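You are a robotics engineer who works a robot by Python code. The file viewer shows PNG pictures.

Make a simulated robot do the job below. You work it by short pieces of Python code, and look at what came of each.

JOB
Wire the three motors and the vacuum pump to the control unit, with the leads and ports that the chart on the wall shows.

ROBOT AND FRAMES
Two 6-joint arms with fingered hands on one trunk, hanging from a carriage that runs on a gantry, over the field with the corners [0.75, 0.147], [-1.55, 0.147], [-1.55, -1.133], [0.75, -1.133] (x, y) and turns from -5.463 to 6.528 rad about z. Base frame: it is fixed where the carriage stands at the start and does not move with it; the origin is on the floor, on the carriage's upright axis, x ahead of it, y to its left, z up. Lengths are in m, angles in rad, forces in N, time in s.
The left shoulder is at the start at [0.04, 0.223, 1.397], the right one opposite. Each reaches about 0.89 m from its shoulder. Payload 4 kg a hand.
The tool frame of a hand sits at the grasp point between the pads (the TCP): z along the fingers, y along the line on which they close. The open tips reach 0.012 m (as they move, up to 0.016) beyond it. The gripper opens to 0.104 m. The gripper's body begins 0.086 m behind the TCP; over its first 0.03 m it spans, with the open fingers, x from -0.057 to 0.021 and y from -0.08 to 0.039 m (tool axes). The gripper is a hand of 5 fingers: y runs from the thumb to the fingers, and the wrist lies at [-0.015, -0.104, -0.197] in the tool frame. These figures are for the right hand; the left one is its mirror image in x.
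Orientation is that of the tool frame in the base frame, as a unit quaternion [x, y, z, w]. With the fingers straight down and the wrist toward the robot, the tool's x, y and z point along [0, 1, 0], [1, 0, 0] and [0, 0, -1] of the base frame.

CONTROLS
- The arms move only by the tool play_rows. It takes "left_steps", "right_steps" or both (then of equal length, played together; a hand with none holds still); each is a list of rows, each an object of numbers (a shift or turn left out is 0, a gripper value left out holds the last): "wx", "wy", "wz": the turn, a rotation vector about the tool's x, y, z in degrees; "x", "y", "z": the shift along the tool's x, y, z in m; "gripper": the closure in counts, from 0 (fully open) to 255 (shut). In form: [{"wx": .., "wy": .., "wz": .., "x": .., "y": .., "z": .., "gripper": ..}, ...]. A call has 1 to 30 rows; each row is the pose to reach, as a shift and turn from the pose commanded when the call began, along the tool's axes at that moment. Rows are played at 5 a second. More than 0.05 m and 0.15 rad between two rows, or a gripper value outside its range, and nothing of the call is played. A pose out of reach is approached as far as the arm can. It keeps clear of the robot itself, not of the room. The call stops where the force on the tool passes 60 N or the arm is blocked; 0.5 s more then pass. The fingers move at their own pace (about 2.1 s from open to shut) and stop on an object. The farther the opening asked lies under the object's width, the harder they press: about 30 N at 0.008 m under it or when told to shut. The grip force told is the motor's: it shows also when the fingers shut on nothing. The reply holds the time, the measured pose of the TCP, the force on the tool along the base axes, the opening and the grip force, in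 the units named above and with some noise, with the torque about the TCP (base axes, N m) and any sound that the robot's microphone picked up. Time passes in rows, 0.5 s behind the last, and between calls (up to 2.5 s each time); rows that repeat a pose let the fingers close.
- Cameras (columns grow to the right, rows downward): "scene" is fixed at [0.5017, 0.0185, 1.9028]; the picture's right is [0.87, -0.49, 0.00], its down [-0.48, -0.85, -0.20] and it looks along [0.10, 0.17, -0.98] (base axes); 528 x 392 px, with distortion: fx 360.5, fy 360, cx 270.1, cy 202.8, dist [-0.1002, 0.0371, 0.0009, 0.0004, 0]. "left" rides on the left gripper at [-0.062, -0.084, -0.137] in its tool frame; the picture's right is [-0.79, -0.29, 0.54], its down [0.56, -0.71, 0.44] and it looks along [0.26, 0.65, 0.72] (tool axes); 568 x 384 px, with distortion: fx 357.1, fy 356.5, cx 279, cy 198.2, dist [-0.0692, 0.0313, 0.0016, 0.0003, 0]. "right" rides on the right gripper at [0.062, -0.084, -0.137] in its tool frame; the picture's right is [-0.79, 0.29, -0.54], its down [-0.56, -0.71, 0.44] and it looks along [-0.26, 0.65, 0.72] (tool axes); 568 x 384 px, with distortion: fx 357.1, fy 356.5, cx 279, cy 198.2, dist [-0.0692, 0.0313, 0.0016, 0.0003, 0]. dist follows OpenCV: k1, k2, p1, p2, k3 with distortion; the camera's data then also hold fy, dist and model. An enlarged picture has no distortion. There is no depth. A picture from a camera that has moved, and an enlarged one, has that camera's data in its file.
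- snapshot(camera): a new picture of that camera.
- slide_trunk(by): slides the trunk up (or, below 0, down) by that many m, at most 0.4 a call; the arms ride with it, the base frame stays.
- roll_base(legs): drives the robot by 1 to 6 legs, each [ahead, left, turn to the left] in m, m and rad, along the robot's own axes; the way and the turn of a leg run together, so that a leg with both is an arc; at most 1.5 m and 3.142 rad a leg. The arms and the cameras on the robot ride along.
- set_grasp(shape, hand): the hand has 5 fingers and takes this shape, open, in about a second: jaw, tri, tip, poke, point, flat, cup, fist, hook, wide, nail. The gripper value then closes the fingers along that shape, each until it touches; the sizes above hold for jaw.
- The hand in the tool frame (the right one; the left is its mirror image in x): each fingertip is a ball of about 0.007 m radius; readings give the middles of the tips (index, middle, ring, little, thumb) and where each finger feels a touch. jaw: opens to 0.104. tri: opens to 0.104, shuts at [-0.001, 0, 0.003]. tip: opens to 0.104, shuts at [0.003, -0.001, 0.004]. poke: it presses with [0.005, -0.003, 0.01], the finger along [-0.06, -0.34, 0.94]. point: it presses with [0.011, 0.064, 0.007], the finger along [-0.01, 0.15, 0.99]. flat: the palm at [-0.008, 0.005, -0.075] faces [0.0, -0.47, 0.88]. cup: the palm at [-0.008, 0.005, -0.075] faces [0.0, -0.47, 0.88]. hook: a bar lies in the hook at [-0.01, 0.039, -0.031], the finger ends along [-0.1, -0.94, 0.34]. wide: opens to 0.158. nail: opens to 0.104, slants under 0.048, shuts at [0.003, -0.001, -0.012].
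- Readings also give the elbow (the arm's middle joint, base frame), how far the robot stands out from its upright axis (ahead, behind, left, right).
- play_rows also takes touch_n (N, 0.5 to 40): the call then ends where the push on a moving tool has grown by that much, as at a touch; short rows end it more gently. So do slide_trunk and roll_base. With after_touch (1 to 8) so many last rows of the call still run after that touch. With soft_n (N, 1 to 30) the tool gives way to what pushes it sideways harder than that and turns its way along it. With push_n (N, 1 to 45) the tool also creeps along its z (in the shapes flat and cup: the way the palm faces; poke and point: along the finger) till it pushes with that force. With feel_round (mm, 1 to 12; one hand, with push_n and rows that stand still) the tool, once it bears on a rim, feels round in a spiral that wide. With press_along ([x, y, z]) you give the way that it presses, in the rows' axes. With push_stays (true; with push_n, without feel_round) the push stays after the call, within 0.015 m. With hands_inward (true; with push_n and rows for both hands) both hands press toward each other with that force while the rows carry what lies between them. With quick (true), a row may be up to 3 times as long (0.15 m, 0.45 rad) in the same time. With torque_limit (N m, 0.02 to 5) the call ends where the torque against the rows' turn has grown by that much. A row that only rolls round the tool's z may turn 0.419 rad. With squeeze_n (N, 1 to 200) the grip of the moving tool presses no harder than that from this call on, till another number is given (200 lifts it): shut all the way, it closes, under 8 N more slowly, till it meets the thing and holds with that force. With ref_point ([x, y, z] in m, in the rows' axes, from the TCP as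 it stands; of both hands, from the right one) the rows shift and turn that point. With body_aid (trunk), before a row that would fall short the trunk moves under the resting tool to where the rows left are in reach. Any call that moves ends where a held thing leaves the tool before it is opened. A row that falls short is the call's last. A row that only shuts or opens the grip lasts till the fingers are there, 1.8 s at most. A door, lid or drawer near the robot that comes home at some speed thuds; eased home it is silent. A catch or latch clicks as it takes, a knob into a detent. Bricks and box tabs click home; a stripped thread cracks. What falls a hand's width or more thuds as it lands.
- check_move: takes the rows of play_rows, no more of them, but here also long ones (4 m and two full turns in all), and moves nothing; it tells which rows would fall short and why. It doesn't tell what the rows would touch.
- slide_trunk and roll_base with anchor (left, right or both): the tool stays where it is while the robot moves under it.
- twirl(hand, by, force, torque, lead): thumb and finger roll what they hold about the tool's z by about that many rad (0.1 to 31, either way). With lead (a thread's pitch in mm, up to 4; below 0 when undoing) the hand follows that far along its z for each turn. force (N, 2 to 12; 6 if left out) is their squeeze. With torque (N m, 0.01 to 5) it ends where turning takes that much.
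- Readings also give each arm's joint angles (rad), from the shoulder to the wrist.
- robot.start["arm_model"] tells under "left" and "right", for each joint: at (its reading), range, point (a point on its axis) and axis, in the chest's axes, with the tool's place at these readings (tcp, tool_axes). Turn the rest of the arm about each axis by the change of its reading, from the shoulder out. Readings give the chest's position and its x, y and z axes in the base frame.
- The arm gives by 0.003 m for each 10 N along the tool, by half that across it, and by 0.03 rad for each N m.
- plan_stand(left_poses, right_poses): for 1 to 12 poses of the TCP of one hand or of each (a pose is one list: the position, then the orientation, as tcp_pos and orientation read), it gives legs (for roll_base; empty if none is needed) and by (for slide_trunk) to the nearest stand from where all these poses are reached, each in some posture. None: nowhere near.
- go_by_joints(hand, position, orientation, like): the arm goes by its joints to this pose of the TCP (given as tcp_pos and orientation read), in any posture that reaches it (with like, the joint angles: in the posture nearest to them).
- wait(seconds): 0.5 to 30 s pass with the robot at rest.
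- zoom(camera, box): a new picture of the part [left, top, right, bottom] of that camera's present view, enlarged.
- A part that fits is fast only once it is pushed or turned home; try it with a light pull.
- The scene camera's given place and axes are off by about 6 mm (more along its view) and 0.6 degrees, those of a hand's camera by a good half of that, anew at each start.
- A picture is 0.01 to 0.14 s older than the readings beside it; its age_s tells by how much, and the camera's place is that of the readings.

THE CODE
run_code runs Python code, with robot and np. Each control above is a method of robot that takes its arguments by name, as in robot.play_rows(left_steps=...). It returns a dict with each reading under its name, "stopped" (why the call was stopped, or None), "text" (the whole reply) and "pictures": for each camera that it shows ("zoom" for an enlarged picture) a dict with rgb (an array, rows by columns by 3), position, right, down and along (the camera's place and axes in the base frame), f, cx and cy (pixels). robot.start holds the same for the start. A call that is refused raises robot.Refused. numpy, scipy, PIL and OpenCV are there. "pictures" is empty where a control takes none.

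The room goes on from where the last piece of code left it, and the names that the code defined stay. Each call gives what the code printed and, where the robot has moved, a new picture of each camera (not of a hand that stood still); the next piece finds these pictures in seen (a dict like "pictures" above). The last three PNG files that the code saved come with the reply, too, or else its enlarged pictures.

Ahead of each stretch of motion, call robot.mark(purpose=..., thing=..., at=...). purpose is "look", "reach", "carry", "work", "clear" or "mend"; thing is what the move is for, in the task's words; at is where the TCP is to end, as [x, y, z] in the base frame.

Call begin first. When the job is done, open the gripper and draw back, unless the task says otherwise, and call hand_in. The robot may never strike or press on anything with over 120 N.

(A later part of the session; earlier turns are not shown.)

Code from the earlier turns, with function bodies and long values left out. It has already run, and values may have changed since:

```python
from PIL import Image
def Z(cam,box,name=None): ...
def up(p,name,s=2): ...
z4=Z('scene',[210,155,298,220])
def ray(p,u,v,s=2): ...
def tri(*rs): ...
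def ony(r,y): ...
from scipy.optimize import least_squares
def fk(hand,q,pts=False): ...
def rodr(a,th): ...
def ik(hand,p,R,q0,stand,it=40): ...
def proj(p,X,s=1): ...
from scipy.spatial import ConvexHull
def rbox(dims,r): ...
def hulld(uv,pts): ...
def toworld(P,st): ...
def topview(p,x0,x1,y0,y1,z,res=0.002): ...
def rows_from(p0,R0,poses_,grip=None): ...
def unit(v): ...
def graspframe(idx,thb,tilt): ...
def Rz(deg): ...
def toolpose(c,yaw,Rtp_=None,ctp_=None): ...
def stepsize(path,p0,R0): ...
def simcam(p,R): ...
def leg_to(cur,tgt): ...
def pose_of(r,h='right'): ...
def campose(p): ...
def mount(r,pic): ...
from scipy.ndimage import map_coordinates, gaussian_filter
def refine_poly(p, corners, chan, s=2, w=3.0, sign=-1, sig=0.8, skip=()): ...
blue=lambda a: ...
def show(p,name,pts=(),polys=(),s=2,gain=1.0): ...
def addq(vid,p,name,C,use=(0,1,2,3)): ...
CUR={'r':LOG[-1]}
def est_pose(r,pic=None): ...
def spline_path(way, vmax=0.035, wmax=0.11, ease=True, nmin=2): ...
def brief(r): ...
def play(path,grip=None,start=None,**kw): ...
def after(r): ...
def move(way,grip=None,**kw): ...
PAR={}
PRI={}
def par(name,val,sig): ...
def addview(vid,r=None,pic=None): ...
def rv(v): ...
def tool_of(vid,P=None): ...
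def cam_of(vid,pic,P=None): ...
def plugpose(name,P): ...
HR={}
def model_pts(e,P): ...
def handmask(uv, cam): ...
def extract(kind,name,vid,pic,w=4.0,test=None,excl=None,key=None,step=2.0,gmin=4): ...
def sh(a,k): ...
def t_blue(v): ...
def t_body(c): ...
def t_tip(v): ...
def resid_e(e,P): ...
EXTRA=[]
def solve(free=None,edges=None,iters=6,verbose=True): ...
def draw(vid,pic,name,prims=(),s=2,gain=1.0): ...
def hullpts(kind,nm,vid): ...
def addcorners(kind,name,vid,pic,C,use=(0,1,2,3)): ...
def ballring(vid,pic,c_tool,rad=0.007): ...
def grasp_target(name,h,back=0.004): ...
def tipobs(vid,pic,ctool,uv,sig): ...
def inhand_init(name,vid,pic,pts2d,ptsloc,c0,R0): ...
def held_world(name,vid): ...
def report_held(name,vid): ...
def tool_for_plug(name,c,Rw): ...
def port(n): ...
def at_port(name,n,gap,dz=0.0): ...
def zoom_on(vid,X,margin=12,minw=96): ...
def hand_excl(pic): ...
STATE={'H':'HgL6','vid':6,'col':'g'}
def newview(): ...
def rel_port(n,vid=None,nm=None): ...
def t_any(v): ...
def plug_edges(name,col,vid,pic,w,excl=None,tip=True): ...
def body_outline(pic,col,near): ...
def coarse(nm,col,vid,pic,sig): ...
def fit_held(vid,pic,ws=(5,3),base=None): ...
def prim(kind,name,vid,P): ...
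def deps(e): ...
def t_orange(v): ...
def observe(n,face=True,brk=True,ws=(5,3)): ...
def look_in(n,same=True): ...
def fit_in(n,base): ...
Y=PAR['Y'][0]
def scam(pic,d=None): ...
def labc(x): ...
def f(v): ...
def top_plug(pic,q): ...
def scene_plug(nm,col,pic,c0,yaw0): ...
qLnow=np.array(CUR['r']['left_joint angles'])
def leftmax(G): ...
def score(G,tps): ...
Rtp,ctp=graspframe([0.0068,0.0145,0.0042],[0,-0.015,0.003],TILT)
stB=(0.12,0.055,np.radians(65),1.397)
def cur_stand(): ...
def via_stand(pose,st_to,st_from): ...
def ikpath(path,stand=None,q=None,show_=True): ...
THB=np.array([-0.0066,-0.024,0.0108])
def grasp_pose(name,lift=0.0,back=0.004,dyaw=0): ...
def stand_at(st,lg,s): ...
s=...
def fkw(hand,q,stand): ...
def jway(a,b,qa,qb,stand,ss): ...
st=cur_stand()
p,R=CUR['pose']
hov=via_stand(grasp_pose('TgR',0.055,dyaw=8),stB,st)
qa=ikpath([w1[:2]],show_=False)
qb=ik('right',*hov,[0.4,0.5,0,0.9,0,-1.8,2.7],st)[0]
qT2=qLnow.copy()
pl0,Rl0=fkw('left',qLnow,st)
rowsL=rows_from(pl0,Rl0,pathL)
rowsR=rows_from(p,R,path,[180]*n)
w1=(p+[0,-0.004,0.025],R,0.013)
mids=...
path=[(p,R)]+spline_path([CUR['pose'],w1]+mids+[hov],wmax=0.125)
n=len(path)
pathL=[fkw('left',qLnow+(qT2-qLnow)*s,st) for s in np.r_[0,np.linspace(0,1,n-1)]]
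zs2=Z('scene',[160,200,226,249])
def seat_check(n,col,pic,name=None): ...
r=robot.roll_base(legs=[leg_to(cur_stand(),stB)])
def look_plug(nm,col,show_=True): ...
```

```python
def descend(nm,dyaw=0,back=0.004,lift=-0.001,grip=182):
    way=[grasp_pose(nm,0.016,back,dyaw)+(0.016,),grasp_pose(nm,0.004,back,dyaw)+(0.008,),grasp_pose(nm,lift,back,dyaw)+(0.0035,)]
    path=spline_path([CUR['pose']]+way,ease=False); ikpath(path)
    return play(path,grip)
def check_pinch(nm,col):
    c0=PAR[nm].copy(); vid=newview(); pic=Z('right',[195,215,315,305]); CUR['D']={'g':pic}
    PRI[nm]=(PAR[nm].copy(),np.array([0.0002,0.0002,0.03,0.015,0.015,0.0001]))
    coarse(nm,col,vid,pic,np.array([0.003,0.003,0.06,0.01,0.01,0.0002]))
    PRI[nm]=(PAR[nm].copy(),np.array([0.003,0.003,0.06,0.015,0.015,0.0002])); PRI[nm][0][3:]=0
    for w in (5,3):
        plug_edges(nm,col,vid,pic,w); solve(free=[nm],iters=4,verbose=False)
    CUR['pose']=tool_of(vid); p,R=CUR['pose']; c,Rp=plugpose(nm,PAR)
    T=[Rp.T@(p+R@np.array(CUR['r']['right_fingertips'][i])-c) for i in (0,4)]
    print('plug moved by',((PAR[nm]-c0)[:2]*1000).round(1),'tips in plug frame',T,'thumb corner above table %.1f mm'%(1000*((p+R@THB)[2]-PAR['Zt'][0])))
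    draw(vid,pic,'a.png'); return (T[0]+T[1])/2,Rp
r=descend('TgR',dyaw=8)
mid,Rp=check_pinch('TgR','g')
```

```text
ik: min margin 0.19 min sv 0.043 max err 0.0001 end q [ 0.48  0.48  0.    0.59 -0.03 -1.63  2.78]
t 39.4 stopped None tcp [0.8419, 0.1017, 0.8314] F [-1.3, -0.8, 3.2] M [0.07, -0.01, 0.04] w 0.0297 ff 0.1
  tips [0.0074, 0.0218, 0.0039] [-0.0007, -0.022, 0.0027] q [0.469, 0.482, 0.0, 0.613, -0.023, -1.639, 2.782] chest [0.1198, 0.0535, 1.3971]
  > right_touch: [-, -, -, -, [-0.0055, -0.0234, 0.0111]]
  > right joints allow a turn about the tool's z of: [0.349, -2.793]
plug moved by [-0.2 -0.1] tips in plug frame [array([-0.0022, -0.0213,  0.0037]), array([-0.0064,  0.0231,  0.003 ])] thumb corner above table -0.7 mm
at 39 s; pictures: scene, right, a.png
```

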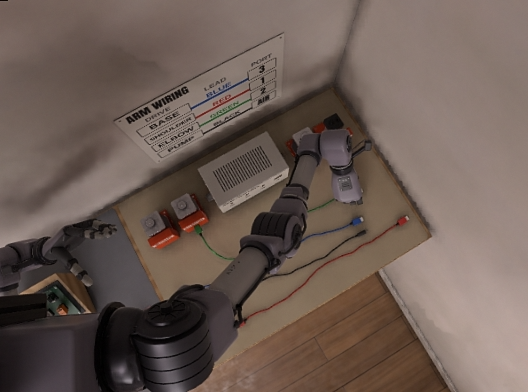

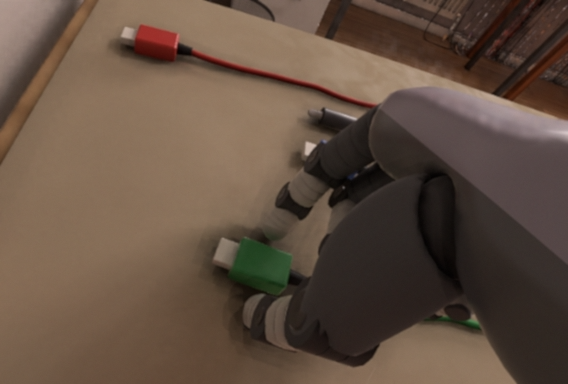

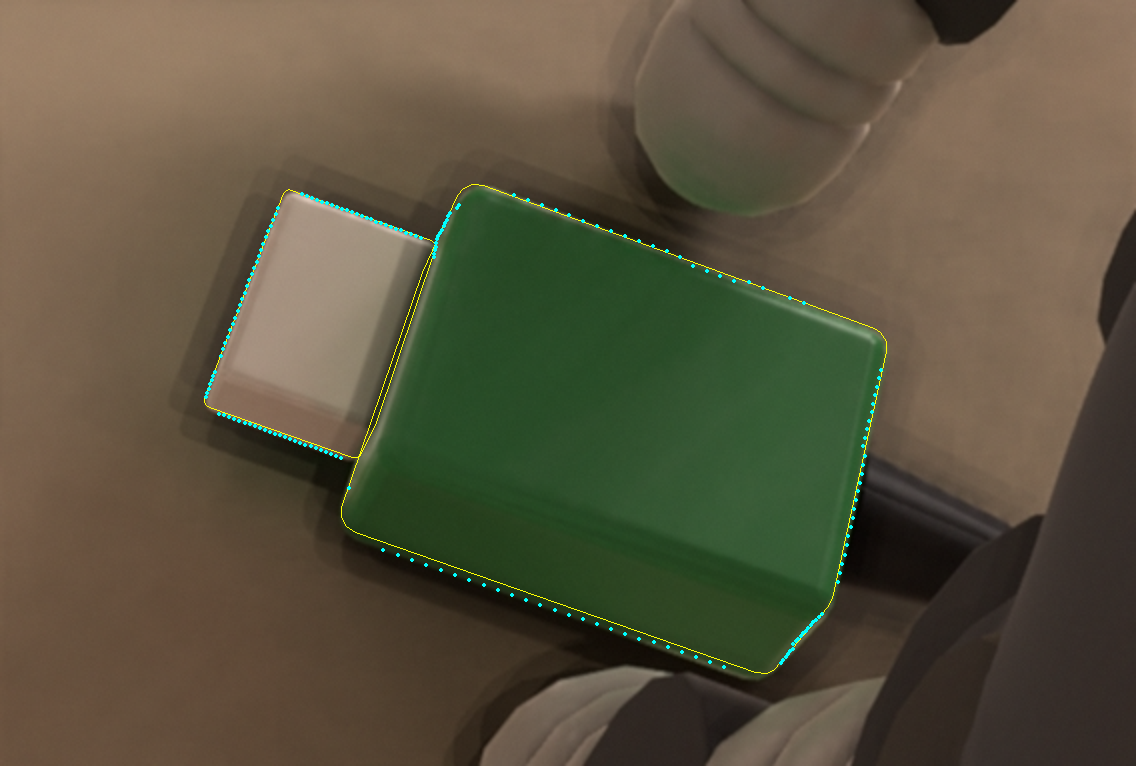

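```python
def close_on(nm,col,shift=(0,0,0)):
    p,R=CUR['pose']; t1=(p+np.array(shift),R)
    r=play([t1,t1],grip=[255,255]); vid=newview(); STATE['col']=col
    pic=Z('right',[195,215,315,305]); CUR['D']={'g':pic}
    c,Rp=plugpose(nm,PAR); p,R=tool_of(vid); base='H%sinit'%col; HR[base]=R.T@Rp; par(base,np.r_[R.T@(c-p),0,0,0],1e-6)
    fit_held(vid,pic,base=base); CUR['pose']=tool_of(vid); report_held(STATE['H'],vid); draw(vid,pic,'a.png')
close_on('TgR','g')
```

```text
t 40.9 stopped None tcp [0.8432, 0.1009, 0.8317] F [1.4, 0.1, 2.6] M [0.03, -0.04, -0.03] w 0.01 ff 29.7
  tips [0.0059, 0.0104, 0.0037] [-0.009, -0.0098, 0.0013] q [0.471, 0.482, 0.0, 0.611, -0.023, -1.639, 2.784] chest [0.12, 0.0535, 1.3971]
  > right_mean force: [0.3, 0.87, 2.99]
  > right_touch: [[0.0033, 0.0076, 0.0032], -, -, -, [-0.0058, -0.007, 0.0019]]
  > right joints allow a turn about the tool's z of: [0.349, -2.793]
plug centre [0.847  0.1016 0.827 ] yaw,pitch(down+),roll [17.51  1.55 -0.85] tip [0.868  0.1082 0.8264]
 tips in plug frame [array([-0.0038, -0.0117,  0.0026]), array([-0.0039,  0.0135,  0.0021])] touch [array([-0.0043, -0.0079,  0.0026]), array([-0.003 ,  0.0093,  0.0022])]
at 41 s; pictures: scene, right, a.png
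```

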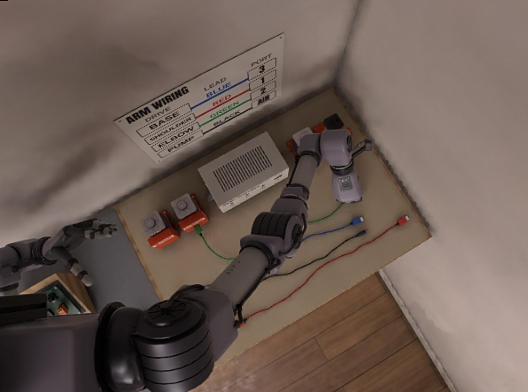

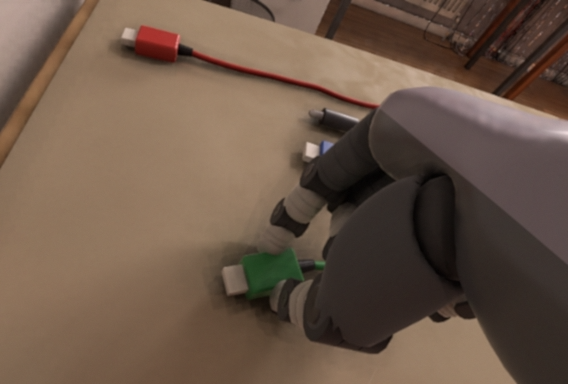

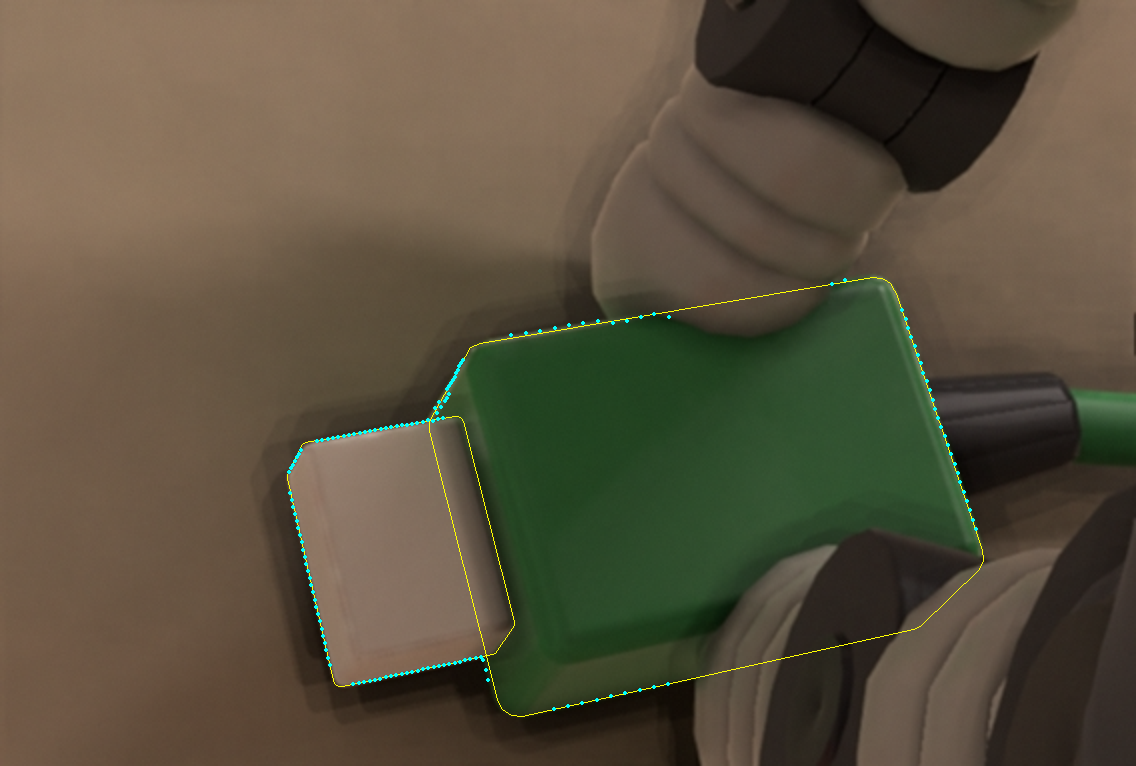

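```python
HR['Hnom']=Rtp; par('Hnom',np.r_[np.array([0.003,-0.001,0.002])+Rtp@[0.0045,0,-0.003],0,0,0],1e-6)
p,R=CUR['pose']
way=[(p+[-0.002,0,0.02],R,0.01),tool_for_plug('Hnom',[0.775,0.062,0.882],Rz(25)),tool_for_plug('Hnom',[0.65,0.06,0.895],Rz(62)),at_port('Hnom','P2',0.075)]
path=spline_path([CUR['pose']]+way); print(len(path),stepsize(path,p,R)); ikpath(path)
print(robot.check_move(right_steps=rows_from(p,R,path))['text'])
print(proj(simcam(*way[-1]),[port(n) for n in('P1','P2','P3','AIR')]))
```

```text
20 (np.float64(0.0261), 0.1108)
ik: min margin 0.16 min sv 0.043 max err 0.0001 end q [-0.59 -0.01  0.    2.01 -0.64 -1.12  1.65]
every row is in reach
right fingertips at the last pose, as now bent (base frame): [[0.565, 0.145, 0.861], [0.544, 0.12, 0.911], [0.538, 0.104, 0.915], [0.531, 0.088, 0.917], [0.541, 0.135, 0.86]]
[[-28.7074 349.4662]
 [ 42.2019 223.741 ]
 [ 90.1774 139.4779]
 [125.0772  79.9119]]
at 41 s; pictures: scene
```

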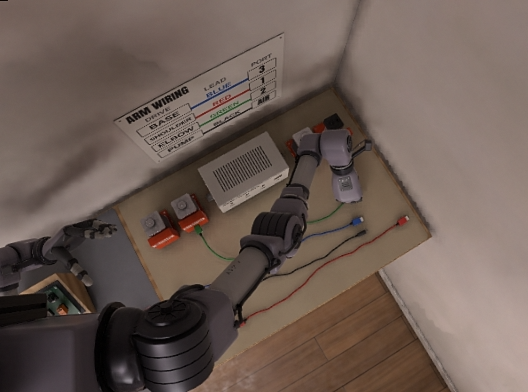

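```python
way[-1]=at_port('Hnom','P2',0.055)
path=spline_path([CUR['pose']]+way); ikpath(path)
robot.mark(purpose="carry",thing="green lead's other plug to port 2",at=at_port('Hnom','P2',-0.009)[0].round(3).tolist())
r=play(path)
vid=newview(); D={}; CUR['D']=D; VD={vid:D}
D['g']=Z('right',[195,225,315,310]); nm=fit_held(vid,D['g'],base='Hnom'); report_held(nm,vid); draw(vid,D['g'],'a.png')
D['u']=Z('right',[0,40,340,270]); draw(vid,D['u'],'b.png',[('frame',n) for n in('P1','P2','P3','AIR')])
D['p']=zoom_on(vid,hullpts('frame','P2',vid)); draw(vid,D['p'],'c.png',[('frame','P2')])
```

```text
ik: min margin 0.16 min sv 0.043 max err 0.0001 end q [-0.53 -0.04  0.    1.98 -0.66 -1.14  1.62]
t 45.4 stopped None tcp [0.5523, 0.1609, 0.8636] F [-0.2, -0.2, -1.1] M [0.0, -0.04, 0.02] w 0.0115 ff 13.7
  tips [0.0059, 0.0104, 0.0037] [-0.0017, -0.0147, 0.003] q [-0.536, -0.052, 0.0, 1.981, -0.674, -1.143, 1.613] chest [0.1197, 0.0534, 1.3971]
  > right_touch: [[0.0057, 0.0074, 0.0039], -, -, -, [0.0007, -0.01, 0.0029]]
  > right joints allow a turn about the tool's z of: [1.222, -4.014]
plug centre [0.553  0.1685 0.8593] yaw,pitch(down+),roll [88.22 -1.45 -1.86] tip [0.5537 0.1905 0.8598]
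 tips in plug frame [array([-0.0035, -0.0121,  0.0028]), array([-0.0059,  0.014 ,  0.0029])] touch [array([-0.0031, -0.0091,  0.0027]), array([-0.0046,  0.0089,  0.0033])]
at 45 s; pictures: scene, right, a.png, b.png, c.png
```

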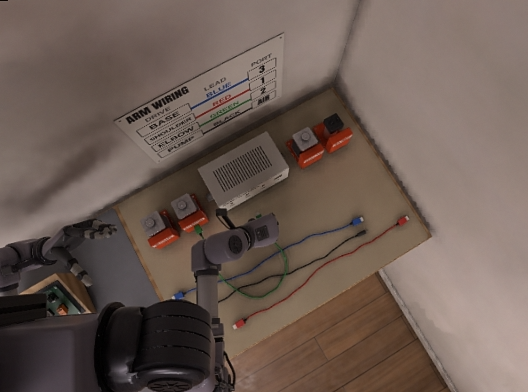

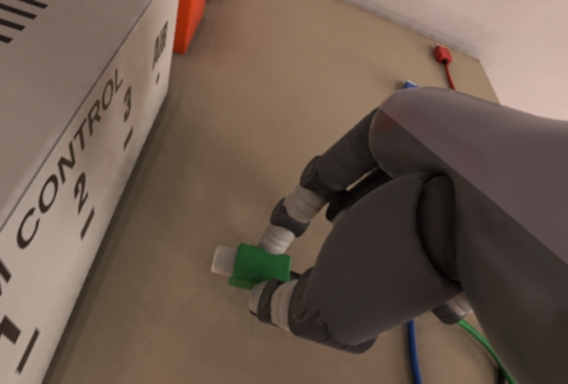

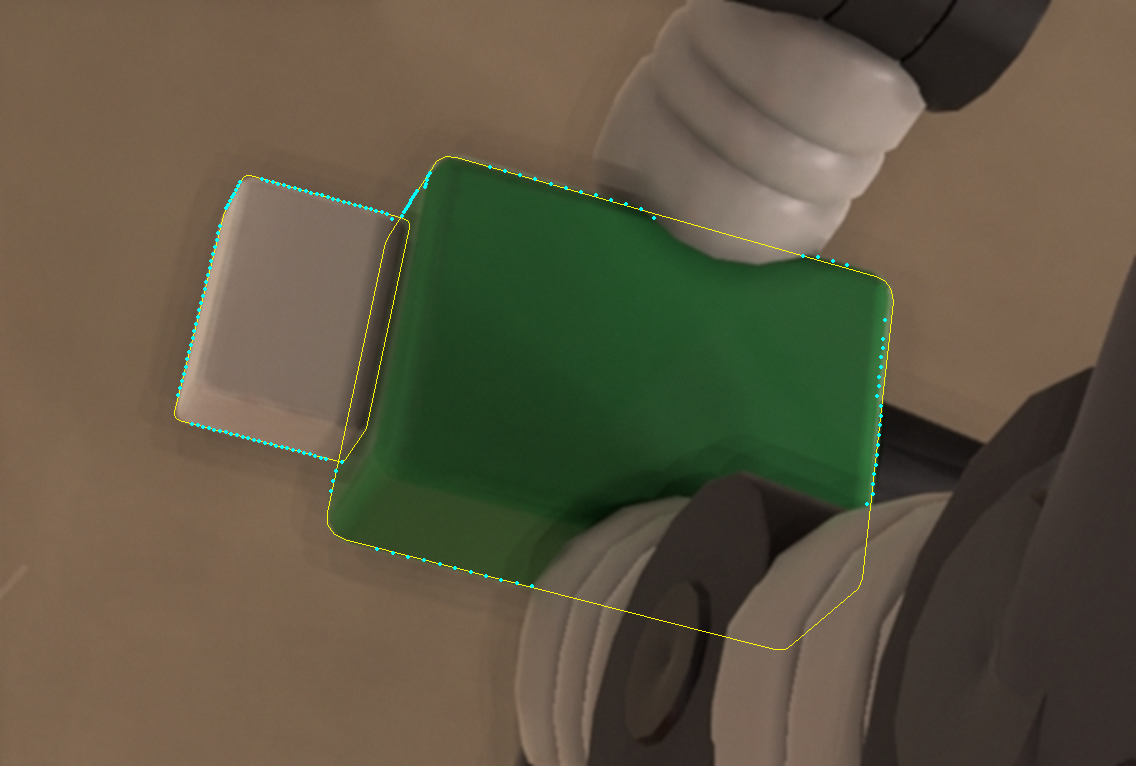

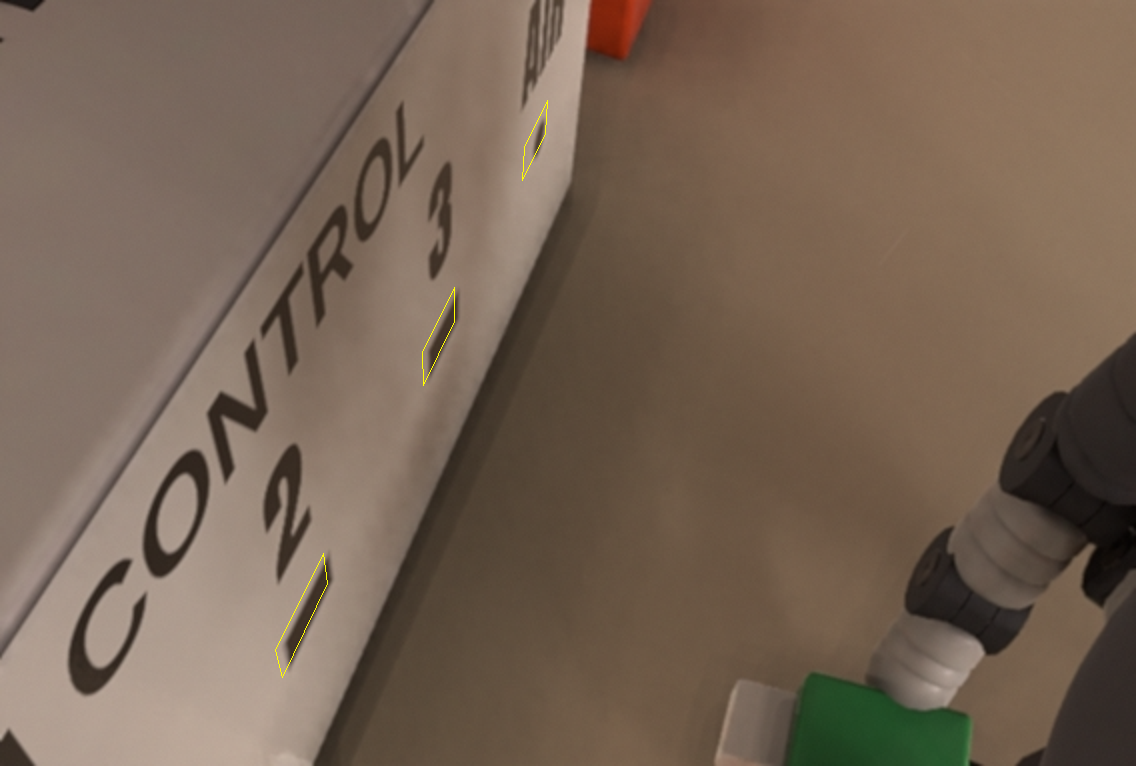

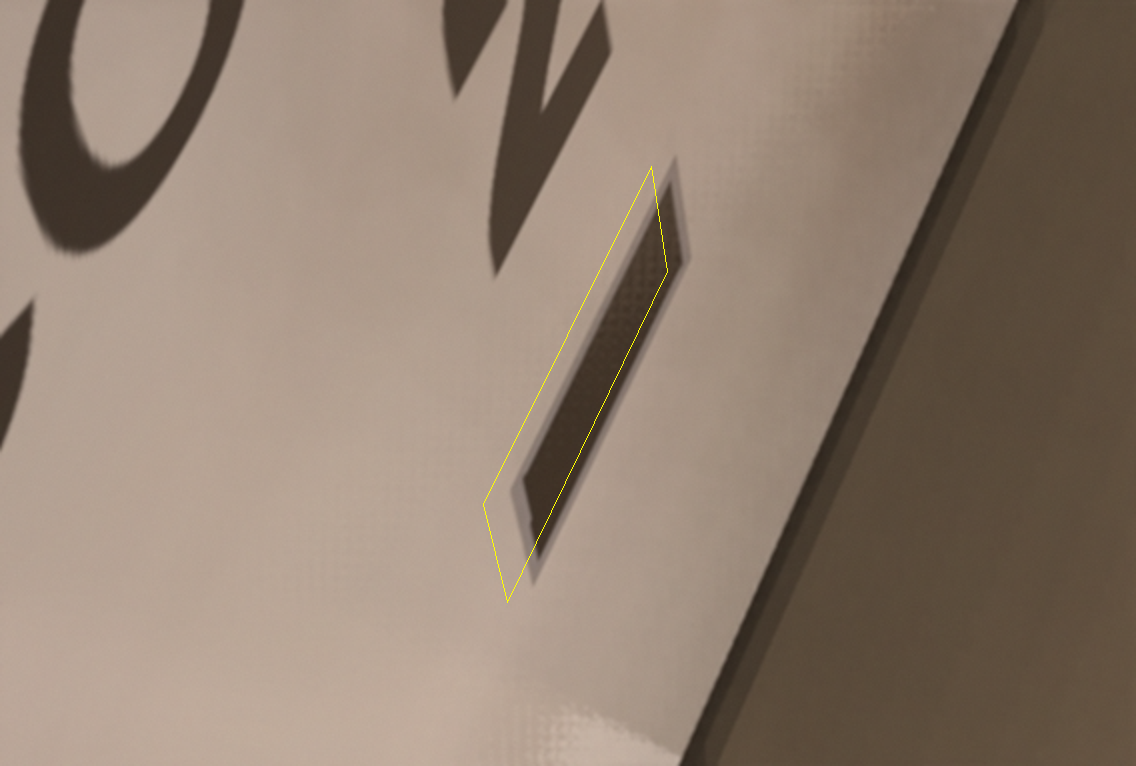

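```python
par('hole',[0.0130,0.0058],0.0005); par('unit',[0.2300,0.13,0.9105,0.002,0.5808],[0.003,0.02,0.003,0.001,0.001])
par('vent',[0.5808,0.009,0.003,0.277,0.355],[0.001,0.0003,0.0005,0.003,0.005])
_prim1=prim
NV=19
def prim(kind,name,vid,P):
    if kind=='hole': return np.array([P['x'+name][0],P['Y'][0],P['Zp'][0]]),np.eye(3),np.array([P['hole'][0],0,P['hole'][1]]),0.
    if kind=='unit':
        w,d,zt_,r_,xc=P['unit']; z0=P['Zt'][0]
        return np.array([xc,P['Y'][0]+d/2,(zt_+z0)/2]),np.eye(3),np.array([w,d,zt_-z0]),r_
    if kind=='vent':
        xc,pt,w,y0,y1=P['vent']; k=int(name[1:])
        return np.array([xc+(k-(NV-1)/2)*pt,(y0+y1)/2,P['unit'][2]]),rodr([1,0,0],np.pi/2),np.array([w,0,y1-y0]),0.
    return _prim1(kind,name,vid,P)
import inspect
_deps0=deps
def deps(e):
    k=e['kind']; s=_deps0(e)
    if k=='hole': s|={'Y','Zp','hole'}
    if k=='unit': s|={'Y','Zt','unit'}
    if k=='vent': s|={'vent','unit'}
    return s
# rectified top of the unit from the scene picture
zu2=Z('scene',[195,128,295,215])
zu0=z4
for zt_ in (0.9105,):
    tv=topview(scam(zu2),0.455,0.705,0.235,0.40,zt_,0.00025); Image.fromarray(tv).save('a.png')
g=tv[...,1].astype(float); row=int((0.40-0.31)/0.00025); pr=g[row-40:row+40].mean(0)
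from scipy.signal import find_peaks
pk,_=find_peaks(-gaussian_filter(pr,2),prominence=25); xs_=0.455+pk*0.00025; print(len(pk),xs_.round(4),np.diff(xs_).mean(),xs_.mean())
cp=g[:,pk[3:-3]].mean(1); dk=np.where(cp<0.5*np.median(pr))[0]; print('y ends',0.40-dk.min()*0.00025,0.40-dk.max()*0.00025)
print('top front corners',ony(ray(scam(z4),112,622),Y),ony(ray(scam(z4),946,154),Y))
D['t']=Z('right',[0,0,200,135]); up(D['t'],'b.png')
```

```text
20 [0.502  0.51   0.518  0.5265 0.5342 0.5428 0.5508 0.5585 0.5665 0.575  0.5828 0.5908 0.5993 0.607  0.6155 0.6233 0.6318 0.6398 0.6475 0.6555] 0.008078947368421052 0.5788625
y ends 0.38125000000000003 0.28025
top front corners [0.4684 0.247  0.9251] [0.693  0.247  0.9258]
at 45 s; pictures: a.png, b.png
```

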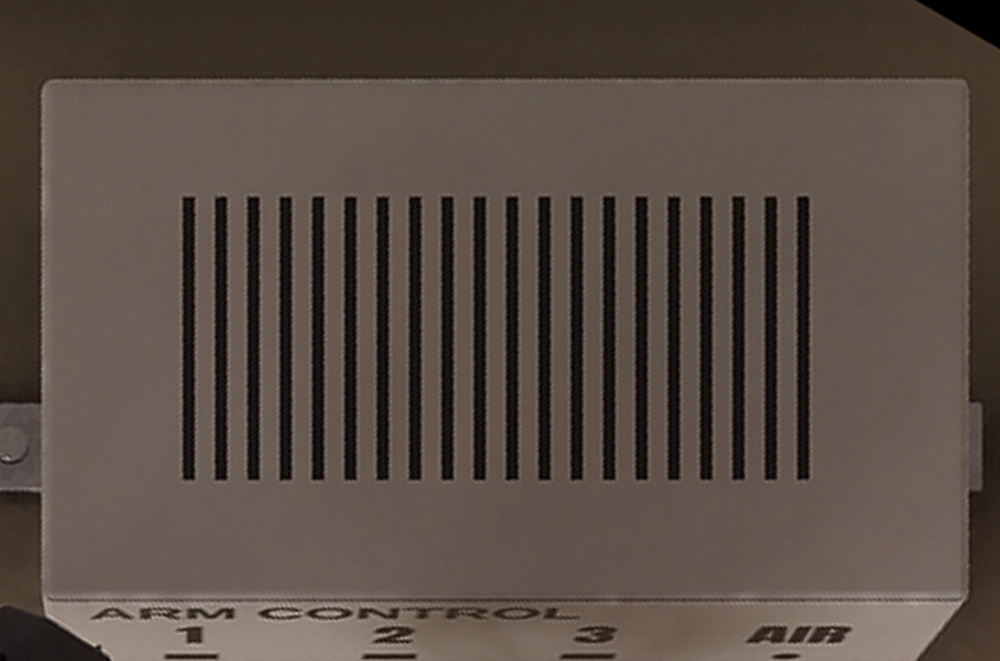

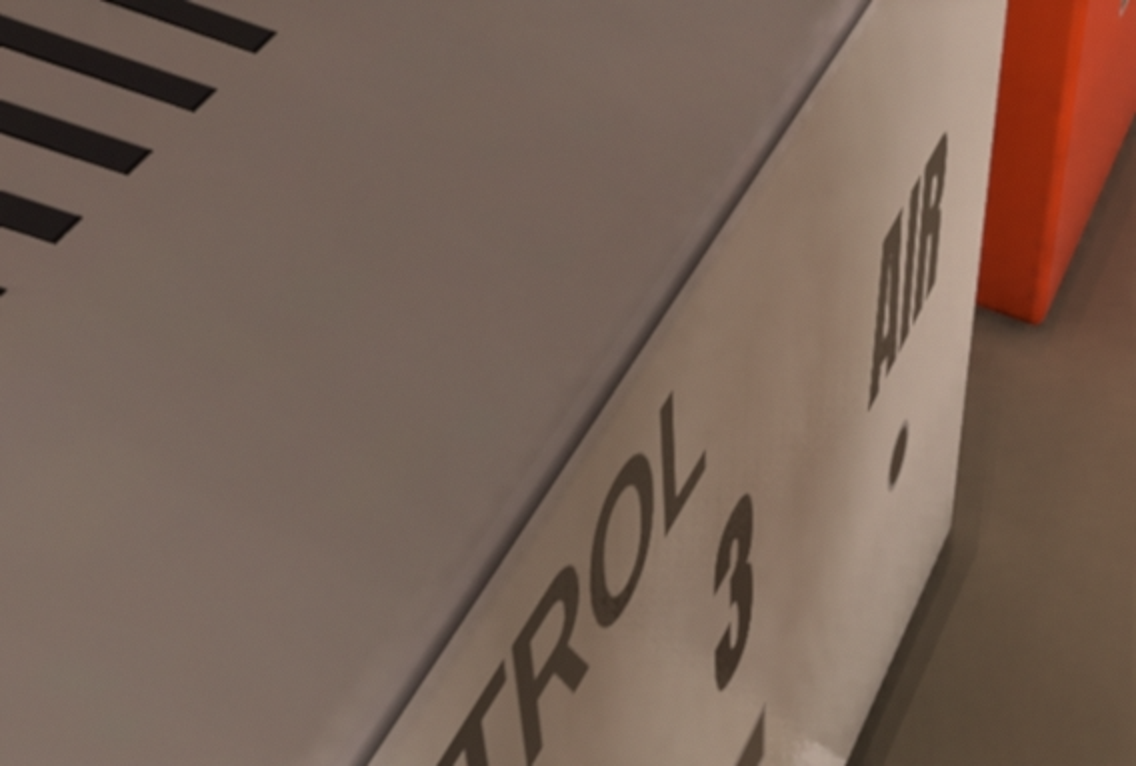

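```python
tv=topview(scam(zu2),0.455,0.705,0.235,0.40,0.9258,0.00025)
g=tv[...,1].astype(float); pr=gaussian_filter(g[row-60:row+60].mean(0),1.5)
pk,_=find_peaks(-pr,prominence=25); sub=[k+0.5*(pr[k-1]-pr[k+1])/(pr[k-1]-2*pr[k]+pr[k+1]) for k in pk]
xs_=0.455+np.array(sub)*0.00025; print(len(pk),np.polyfit(np.arange(20)-9.5,xs_,1))
cp=g[:,pk[3:-3]].mean(1); dk=np.where(cp<0.55*np.median(pr))[0]; dk=dk[dk>160]; y1_,y0_=0.40-dk.min()*0.00025,0.40-dk.max()*0.00025; print(y0_,y1_)
NV=20
par('unit',[0.226,0.13,0.926,0.002,0.5808],[0.002,0.02,0.001,0.001,0.001])
par('vent',[xs_.mean(),0.008,0.003,y0_,y1_],[0.0006,0.00001,0.0003,0.0007,0.003])
EXTRA.append((lambda P:np.array([P['xP2'][0]-P['xP1'][0]-0.052,P['xP3'][0]-P['xP2'][0]-0.052,P['xAIR'][0]-P['xP3'][0]-0.052,(P['xPU'][0]-P['xSH'][0]-0.1),(P['xP2'][0]+P['xP3'][0])/2-P['xEL'][0]-0.2,P['xSH'][0]-P['xEL'][0]-0.4])/np.array([1e-4,1e-4,1e-4,1e-4,4e-4,4e-4]),['xP1','xP2','xP3','xAIR','xPU','xSH','xEL']))
dv=xs_.mean()-(s.x[7]+s.x[8])/2 if hasattr(s,'x') else xs_.mean()-0.58065
print('vent centre minus port centre',dv)
EXTRA.append((lambda P:np.array([(P['vent'][0]-(P['xP2'][0]+P['xP3'][0])/2-dv)/0.00015]),['vent','xP2','xP3']))
def t_dark(v): return np.gradient(v[...,1],axis=1)*5
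_extract0=extract
def extract(kind,name,vid,pic,**kw):
    if kind in('hole','vent'):
        # flat rectangles share the code of the frames
        global prim
        pr_=prim
        try:
            prim=lambda k,n,v,P:pr_(kind,n,v,P)
            e=_extract0('frame',name,vid,pic,key=(kind,name,vid,id(pic)),**kw)
        finally: prim=pr_
        e['kind']=kind; return e
    return _extract0(kind,name,vid,pic,**kw)
def vents_in(vid,pic):
    out=[]
    for k in range(NV):
        c,R,d,_=prim('vent','V%d'%k,vid,PAR); X=np.array([[c[0],PAR['vent'][3],c[2]]]); cam=cam_of(vid,pic)
        if (X[0]-cam['position'])@cam['along']<0.02: continue
        u,v=proj(cam,X)[0]
        if 12<u<560 and 8<v<375: out.append('V%d'%k)
    return out
vid=STATE['vid']; D['p1']=zoom_on(vid,hullpts('frame','P1',vid)); D['p3']=zoom_on(vid,hullpts('frame','P3',vid))
draw(vid,D['t'],'b.png',[('vent',k) for k in vents_in(vid,D['t'])]); print(vents_in(vid,D['t']))
for w in (16,6,3):
    for n,pic in(('P1',D['p1']),('P2',D['p']),('P3',D['p3'])): extract('hole',n,vid,pic,w=w,test=t_dark)
    solve(free=['v%d'%vid,'hole'],iters=5,verbose=w==3)
draw(vid,D['t'],'b.png',[('vent',k) for k in vents_in(vid,D['t'])]); draw(vid,D['p'],'a.png')
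```

```text
20 [0.008  0.5777]
0.27625 0.34550000000000003
vent centre minus port centre -0.002963710213731763
['V10', 'V11', 'V12']
v15 [-0.58  0.65 -0.35 -0.16 -0.09  0.1 ] +- [0.03 0.03 0.13 0.98 0.9  0.28]
hole [13.18  5.96] +- [0.04 0.05]
res [('bHg15:15', 64, 0.33), ('tHg15:15', 83, 0.04), ('hP1:15', 76, 0.09), ('hP2:15', 89, 0.2), ('hP3:15', 94, 0.19)]
at 45 s; pictures: b.png, a.png
```

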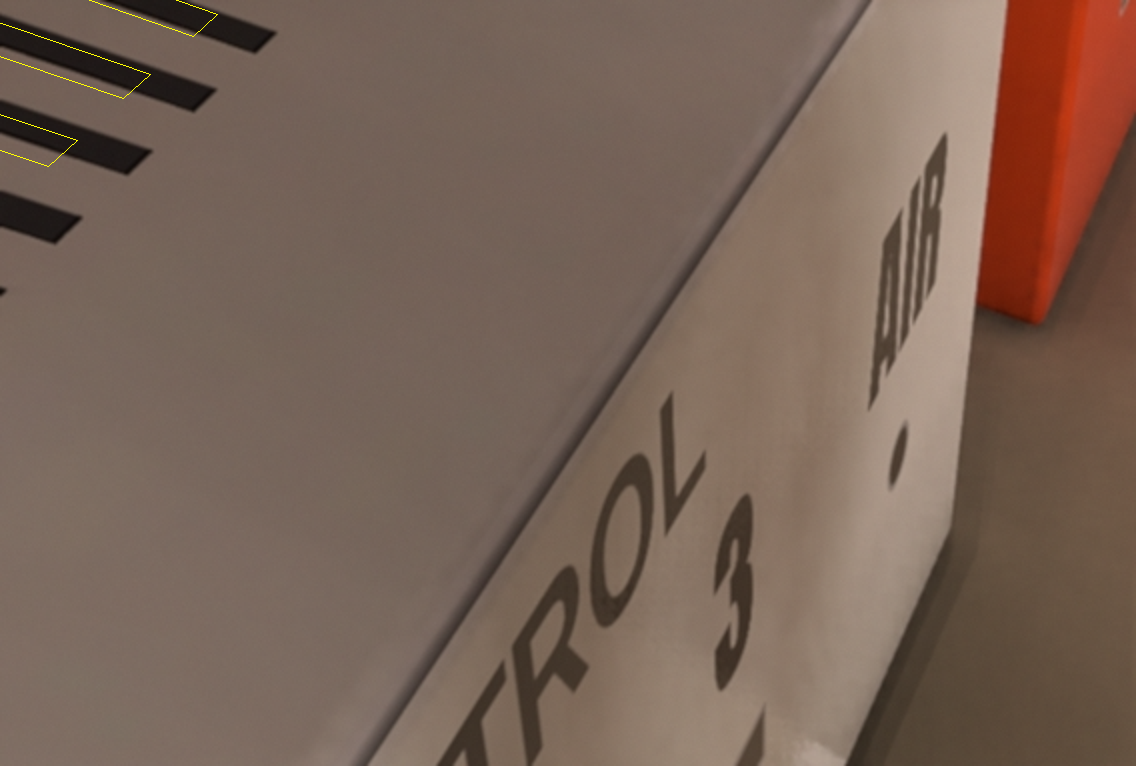

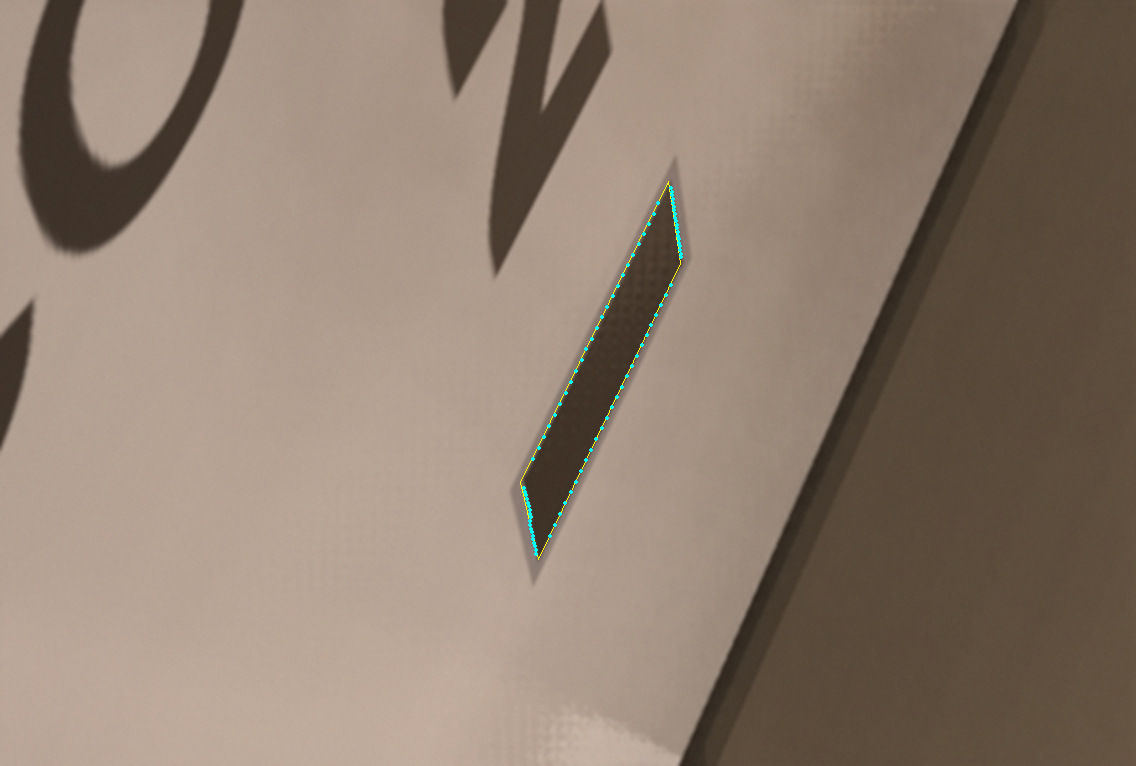

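```python
cs=scam(zu2)['position']; cam=cam_of(vid,D['t'])
for q,k in (((266,42.5),12),((205.5,100.5),11),((139.5,163),10),((68.5,230),9)):
    X=np.array([xs_[k],y0_,0.9258]); print(tri(ray(cam,*q),(cs,unit(X-cs))))
```

```text
(array([0.5976, 0.2746, 0.9262]), [np.float64(1.6), np.float64(1.6)])
(array([0.5908, 0.2748, 0.9257]), [np.float64(1.5), np.float64(1.5)])
(array([0.5829, 0.2747, 0.9259]), [np.float64(1.6), np.float64(1.6)])
(array([0.574 , 0.2741, 0.927 ]), [np.float64(1.9), np.float64(1.9)])
at 45 s; pictures: none, as the robot has not moved
```

```python
T=[]
for q,k in (((266,42.5),13),((205.5,100.5),12),((139.5,163),11),((68.5,230),10)):
    X=np.array([xs_[k],y0_,0.9258]); t_=tri(ray(cam,*q),(cs,unit(X-cs))); print(t_); T.append(t_[0])
ztop=np.mean(T,0)[2]; k_=(cs[2]-ztop)/(cs[2]-0.9258)
xc_=cs[0]+(xs_.mean()-cs[0])*k_; dv=xc_-0.58065; print(ztop,xc_,np.polyfit(np.arange(20),xs_,1)[0]*k_)
par('unit',[0.226,0.13,ztop,0.002,0.5808],[0.002,0.02,0.001,0.001,0.001])
par('vent',[xc_,0.008,0.003,np.mean(T,0)[1],cs[1]+(y1_-cs[1])*k_],[0.0006,0.00001,0.0003,0.0007,0.003])
for w in (10,4,2.5):
    for k in vents_in(vid,D['t']): extract('vent',k,vid,D['t'],w=w,test=t_dark)
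    solve(free=['v%d'%vid,'vent','unit','xP1','xP2','xP3','xAIR'],iters=5,verbose=w==2.5)
draw(vid,D['t'],'b.png'); rel_port('P2'); CUR['pose']=tool_of(vid)
```

```text
(array([0.6056, 0.2775, 0.9208]), [np.float64(0.2), np.float64(0.2)])
(array([0.5976, 0.2774, 0.9207]), [np.float64(0.2), np.float64(0.2)])
(array([0.5907, 0.2779, 0.9199]), [np.float64(0.1), np.float64(0.1)])
(array([0.5827, 0.2779, 0.9199]), [np.float64(0.1), np.float64(0.1)])
0.9203170388502322 0.5780931182639011 0.00801201520110018
v15 [-0.52  0.55 -0.    0.04  1.06  0.4 ] +- [0.28 0.05 0.18 0.89 0.8  0.27]
vent [578.36   8.     3.06 277.55 347.36] +- [0.29 0.01 0.05 0.11 3.  ]
unit [226.   130.   920.59   2.   580.8 ] +- [ 2.   20.    0.15  1.    1.  ]
xP1 [503.] +- [0.27]
xP2 [554.95] +- [0.27]
xP3 [606.95] +- [0.28]
xAIR [658.95] +- [0.29]
res [('bHg15:15', 64, 0.33), ('tHg15:15', 83, 0.04), ('hP1:15', 76, 0.04), ('hP2:15', 89, 0.19), ('hP3:15', 94, 0.14), ('vV10:15', 9, 0.1), ('vV11:15', 11, 0.1), ('vV12:15', 14, 0.1), ('vV13:15', 9, 0.13)]
tip - port (mm) [ -1.79 -55.99  -0.94] yaw 88.2 pitch(down+) -1.5 roll -1.8
at 45 s; pictures: b.png
```

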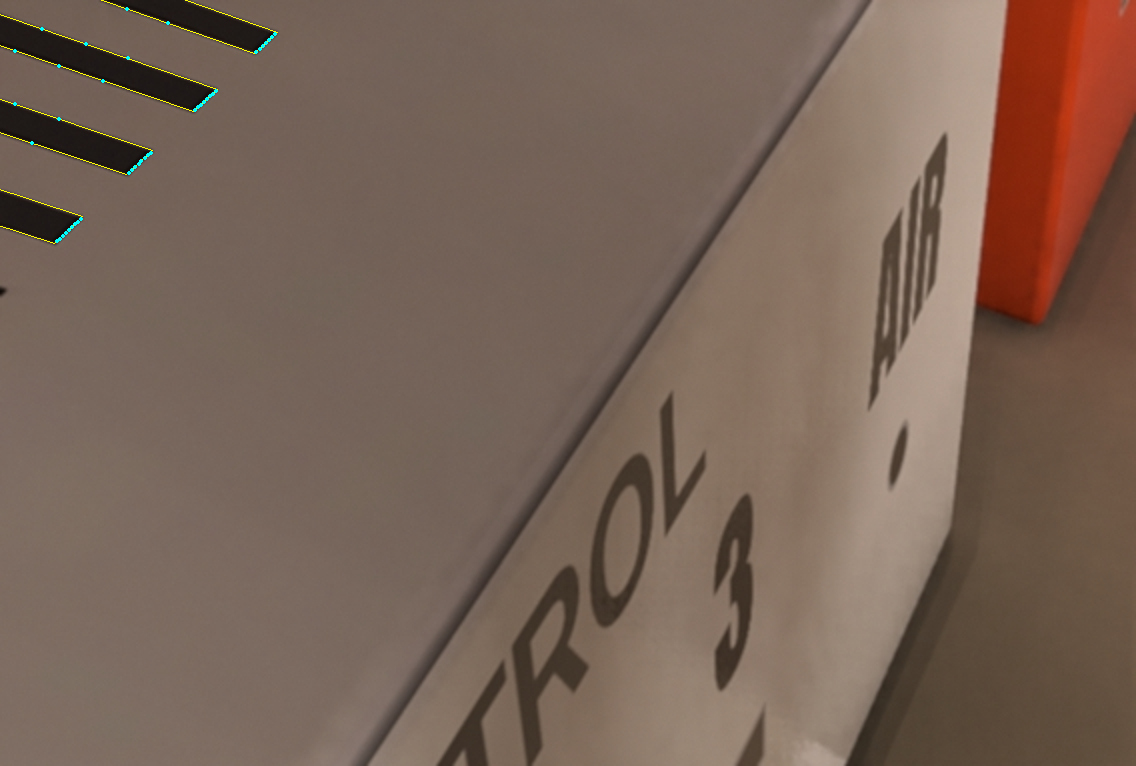

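```python
def track_unit(vid,D,ws=(10,5,2.5)):
    X=np.array([[prim('vent','V%d'%k,vid,PAR)[0][0],y_,PAR['unit'][2]] for k in range(NV) for y_ in(PAR['vent'][3],)])
    cam=cam_of(vid,CUR['pic']); fr=(X-cam['position'])@cam['along']>0.03; uv=proj(cam,X[fr]); m=(uv[:,0]>5)&(uv[:,0]<560)&(uv[:,1]>5)&(uv[:,1]<380)
    D['t']=zoom_on(vid,X[fr][m],margin=25)
    for w in ws:
        for k in vents_in(vid,D['t']): extract('vent',k,vid,D['t'],w=w,test=t_dark)
        solve(free=['v%d'%vid],iters=4,verbose=w==ws[-1])
    draw(vid,D['t'],'b.png')
def track(n,vid,D):
    if n in('P1','P2','P3','AIR'): track_unit(vid,D)
    else:
        D['b']=zoom_on(vid,hullpts('brk',n,vid),margin=5)
        for w in (7,4,2.5):
            extract('brk',n,vid,D['b'],w=w,test=t_orange,gmin=3); solve(free=['v%d'%vid],iters=4,verbose=w==2.5)
        draw(vid,D['b'],'b.png')
def near_check(n):
    old=STATE['H']; vid=newview(); D={}; CUR['D']=D; VD[vid]=D
    D['g']=Z('right',[195,225,315,310]); track(n,vid,D); CUR['pose']=tool_of(vid)
    print('with the former hold:'); rel_port(n)
    draw(vid,D['g'],'a.png',[('body',old),('tip',old),('frame',n)])
r=move([at_port(STATE['H'],'P2',0.007)],vmax=0.012,wmax=0.03)
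near_check('P2')
```

```text
t 46.9 stopped None tcp [0.5555, 0.211, 0.8649] F [-0.3, 0.6, -0.4] M [0.0, 0.0, -0.02] w 0.0115 ff 12.9
  tips [0.0059, 0.0104, 0.0037] [-0.0017, -0.0147, 0.003] q [-0.386, -0.098, 0.0, 1.916, -0.658, -1.216, 1.499] chest [0.1197, 0.0534, 1.3971]
  > right_touch: [[0.006, 0.0069, 0.0044], -, -, -, [0.0007, -0.0097, 0.0027]]
  > right joints allow a turn about the tool's z of: [1.047, -3.84]
v16 [-0.32 -0.34  0.48  0.18  0.83 -1.47] +- [0.07 0.06 0.1  0.79 0.68 0.42]
res [('vV4:16', 24, 0.26), ('vV5:16', 26, 0.27), ('vV6:16', 29, 0.27), ('vV7:16', 33, 0.27), ('vV8:16', 36, 0.13), ('vV9:16', 39, 0.28), ('vV10:16', 42, 0.29), ('vV11:16', 46, 0.29), ('vV12:16', 48, 0.3), ('vV13:16', 40, 0.3), ('vV14:16', 33, 0.29), ('vV15:16', 26, 0.2), ('vV16:16', 18, 0.12), ('vV17:16', 10, 0.12)]
with the former hold:
tip - port (mm) [ 0.   -6.75 -0.68] yaw 89.9 pitch(down+) -0.4 roll 0.3
at 47 s; pictures: scene, right, b.png, a.png
```

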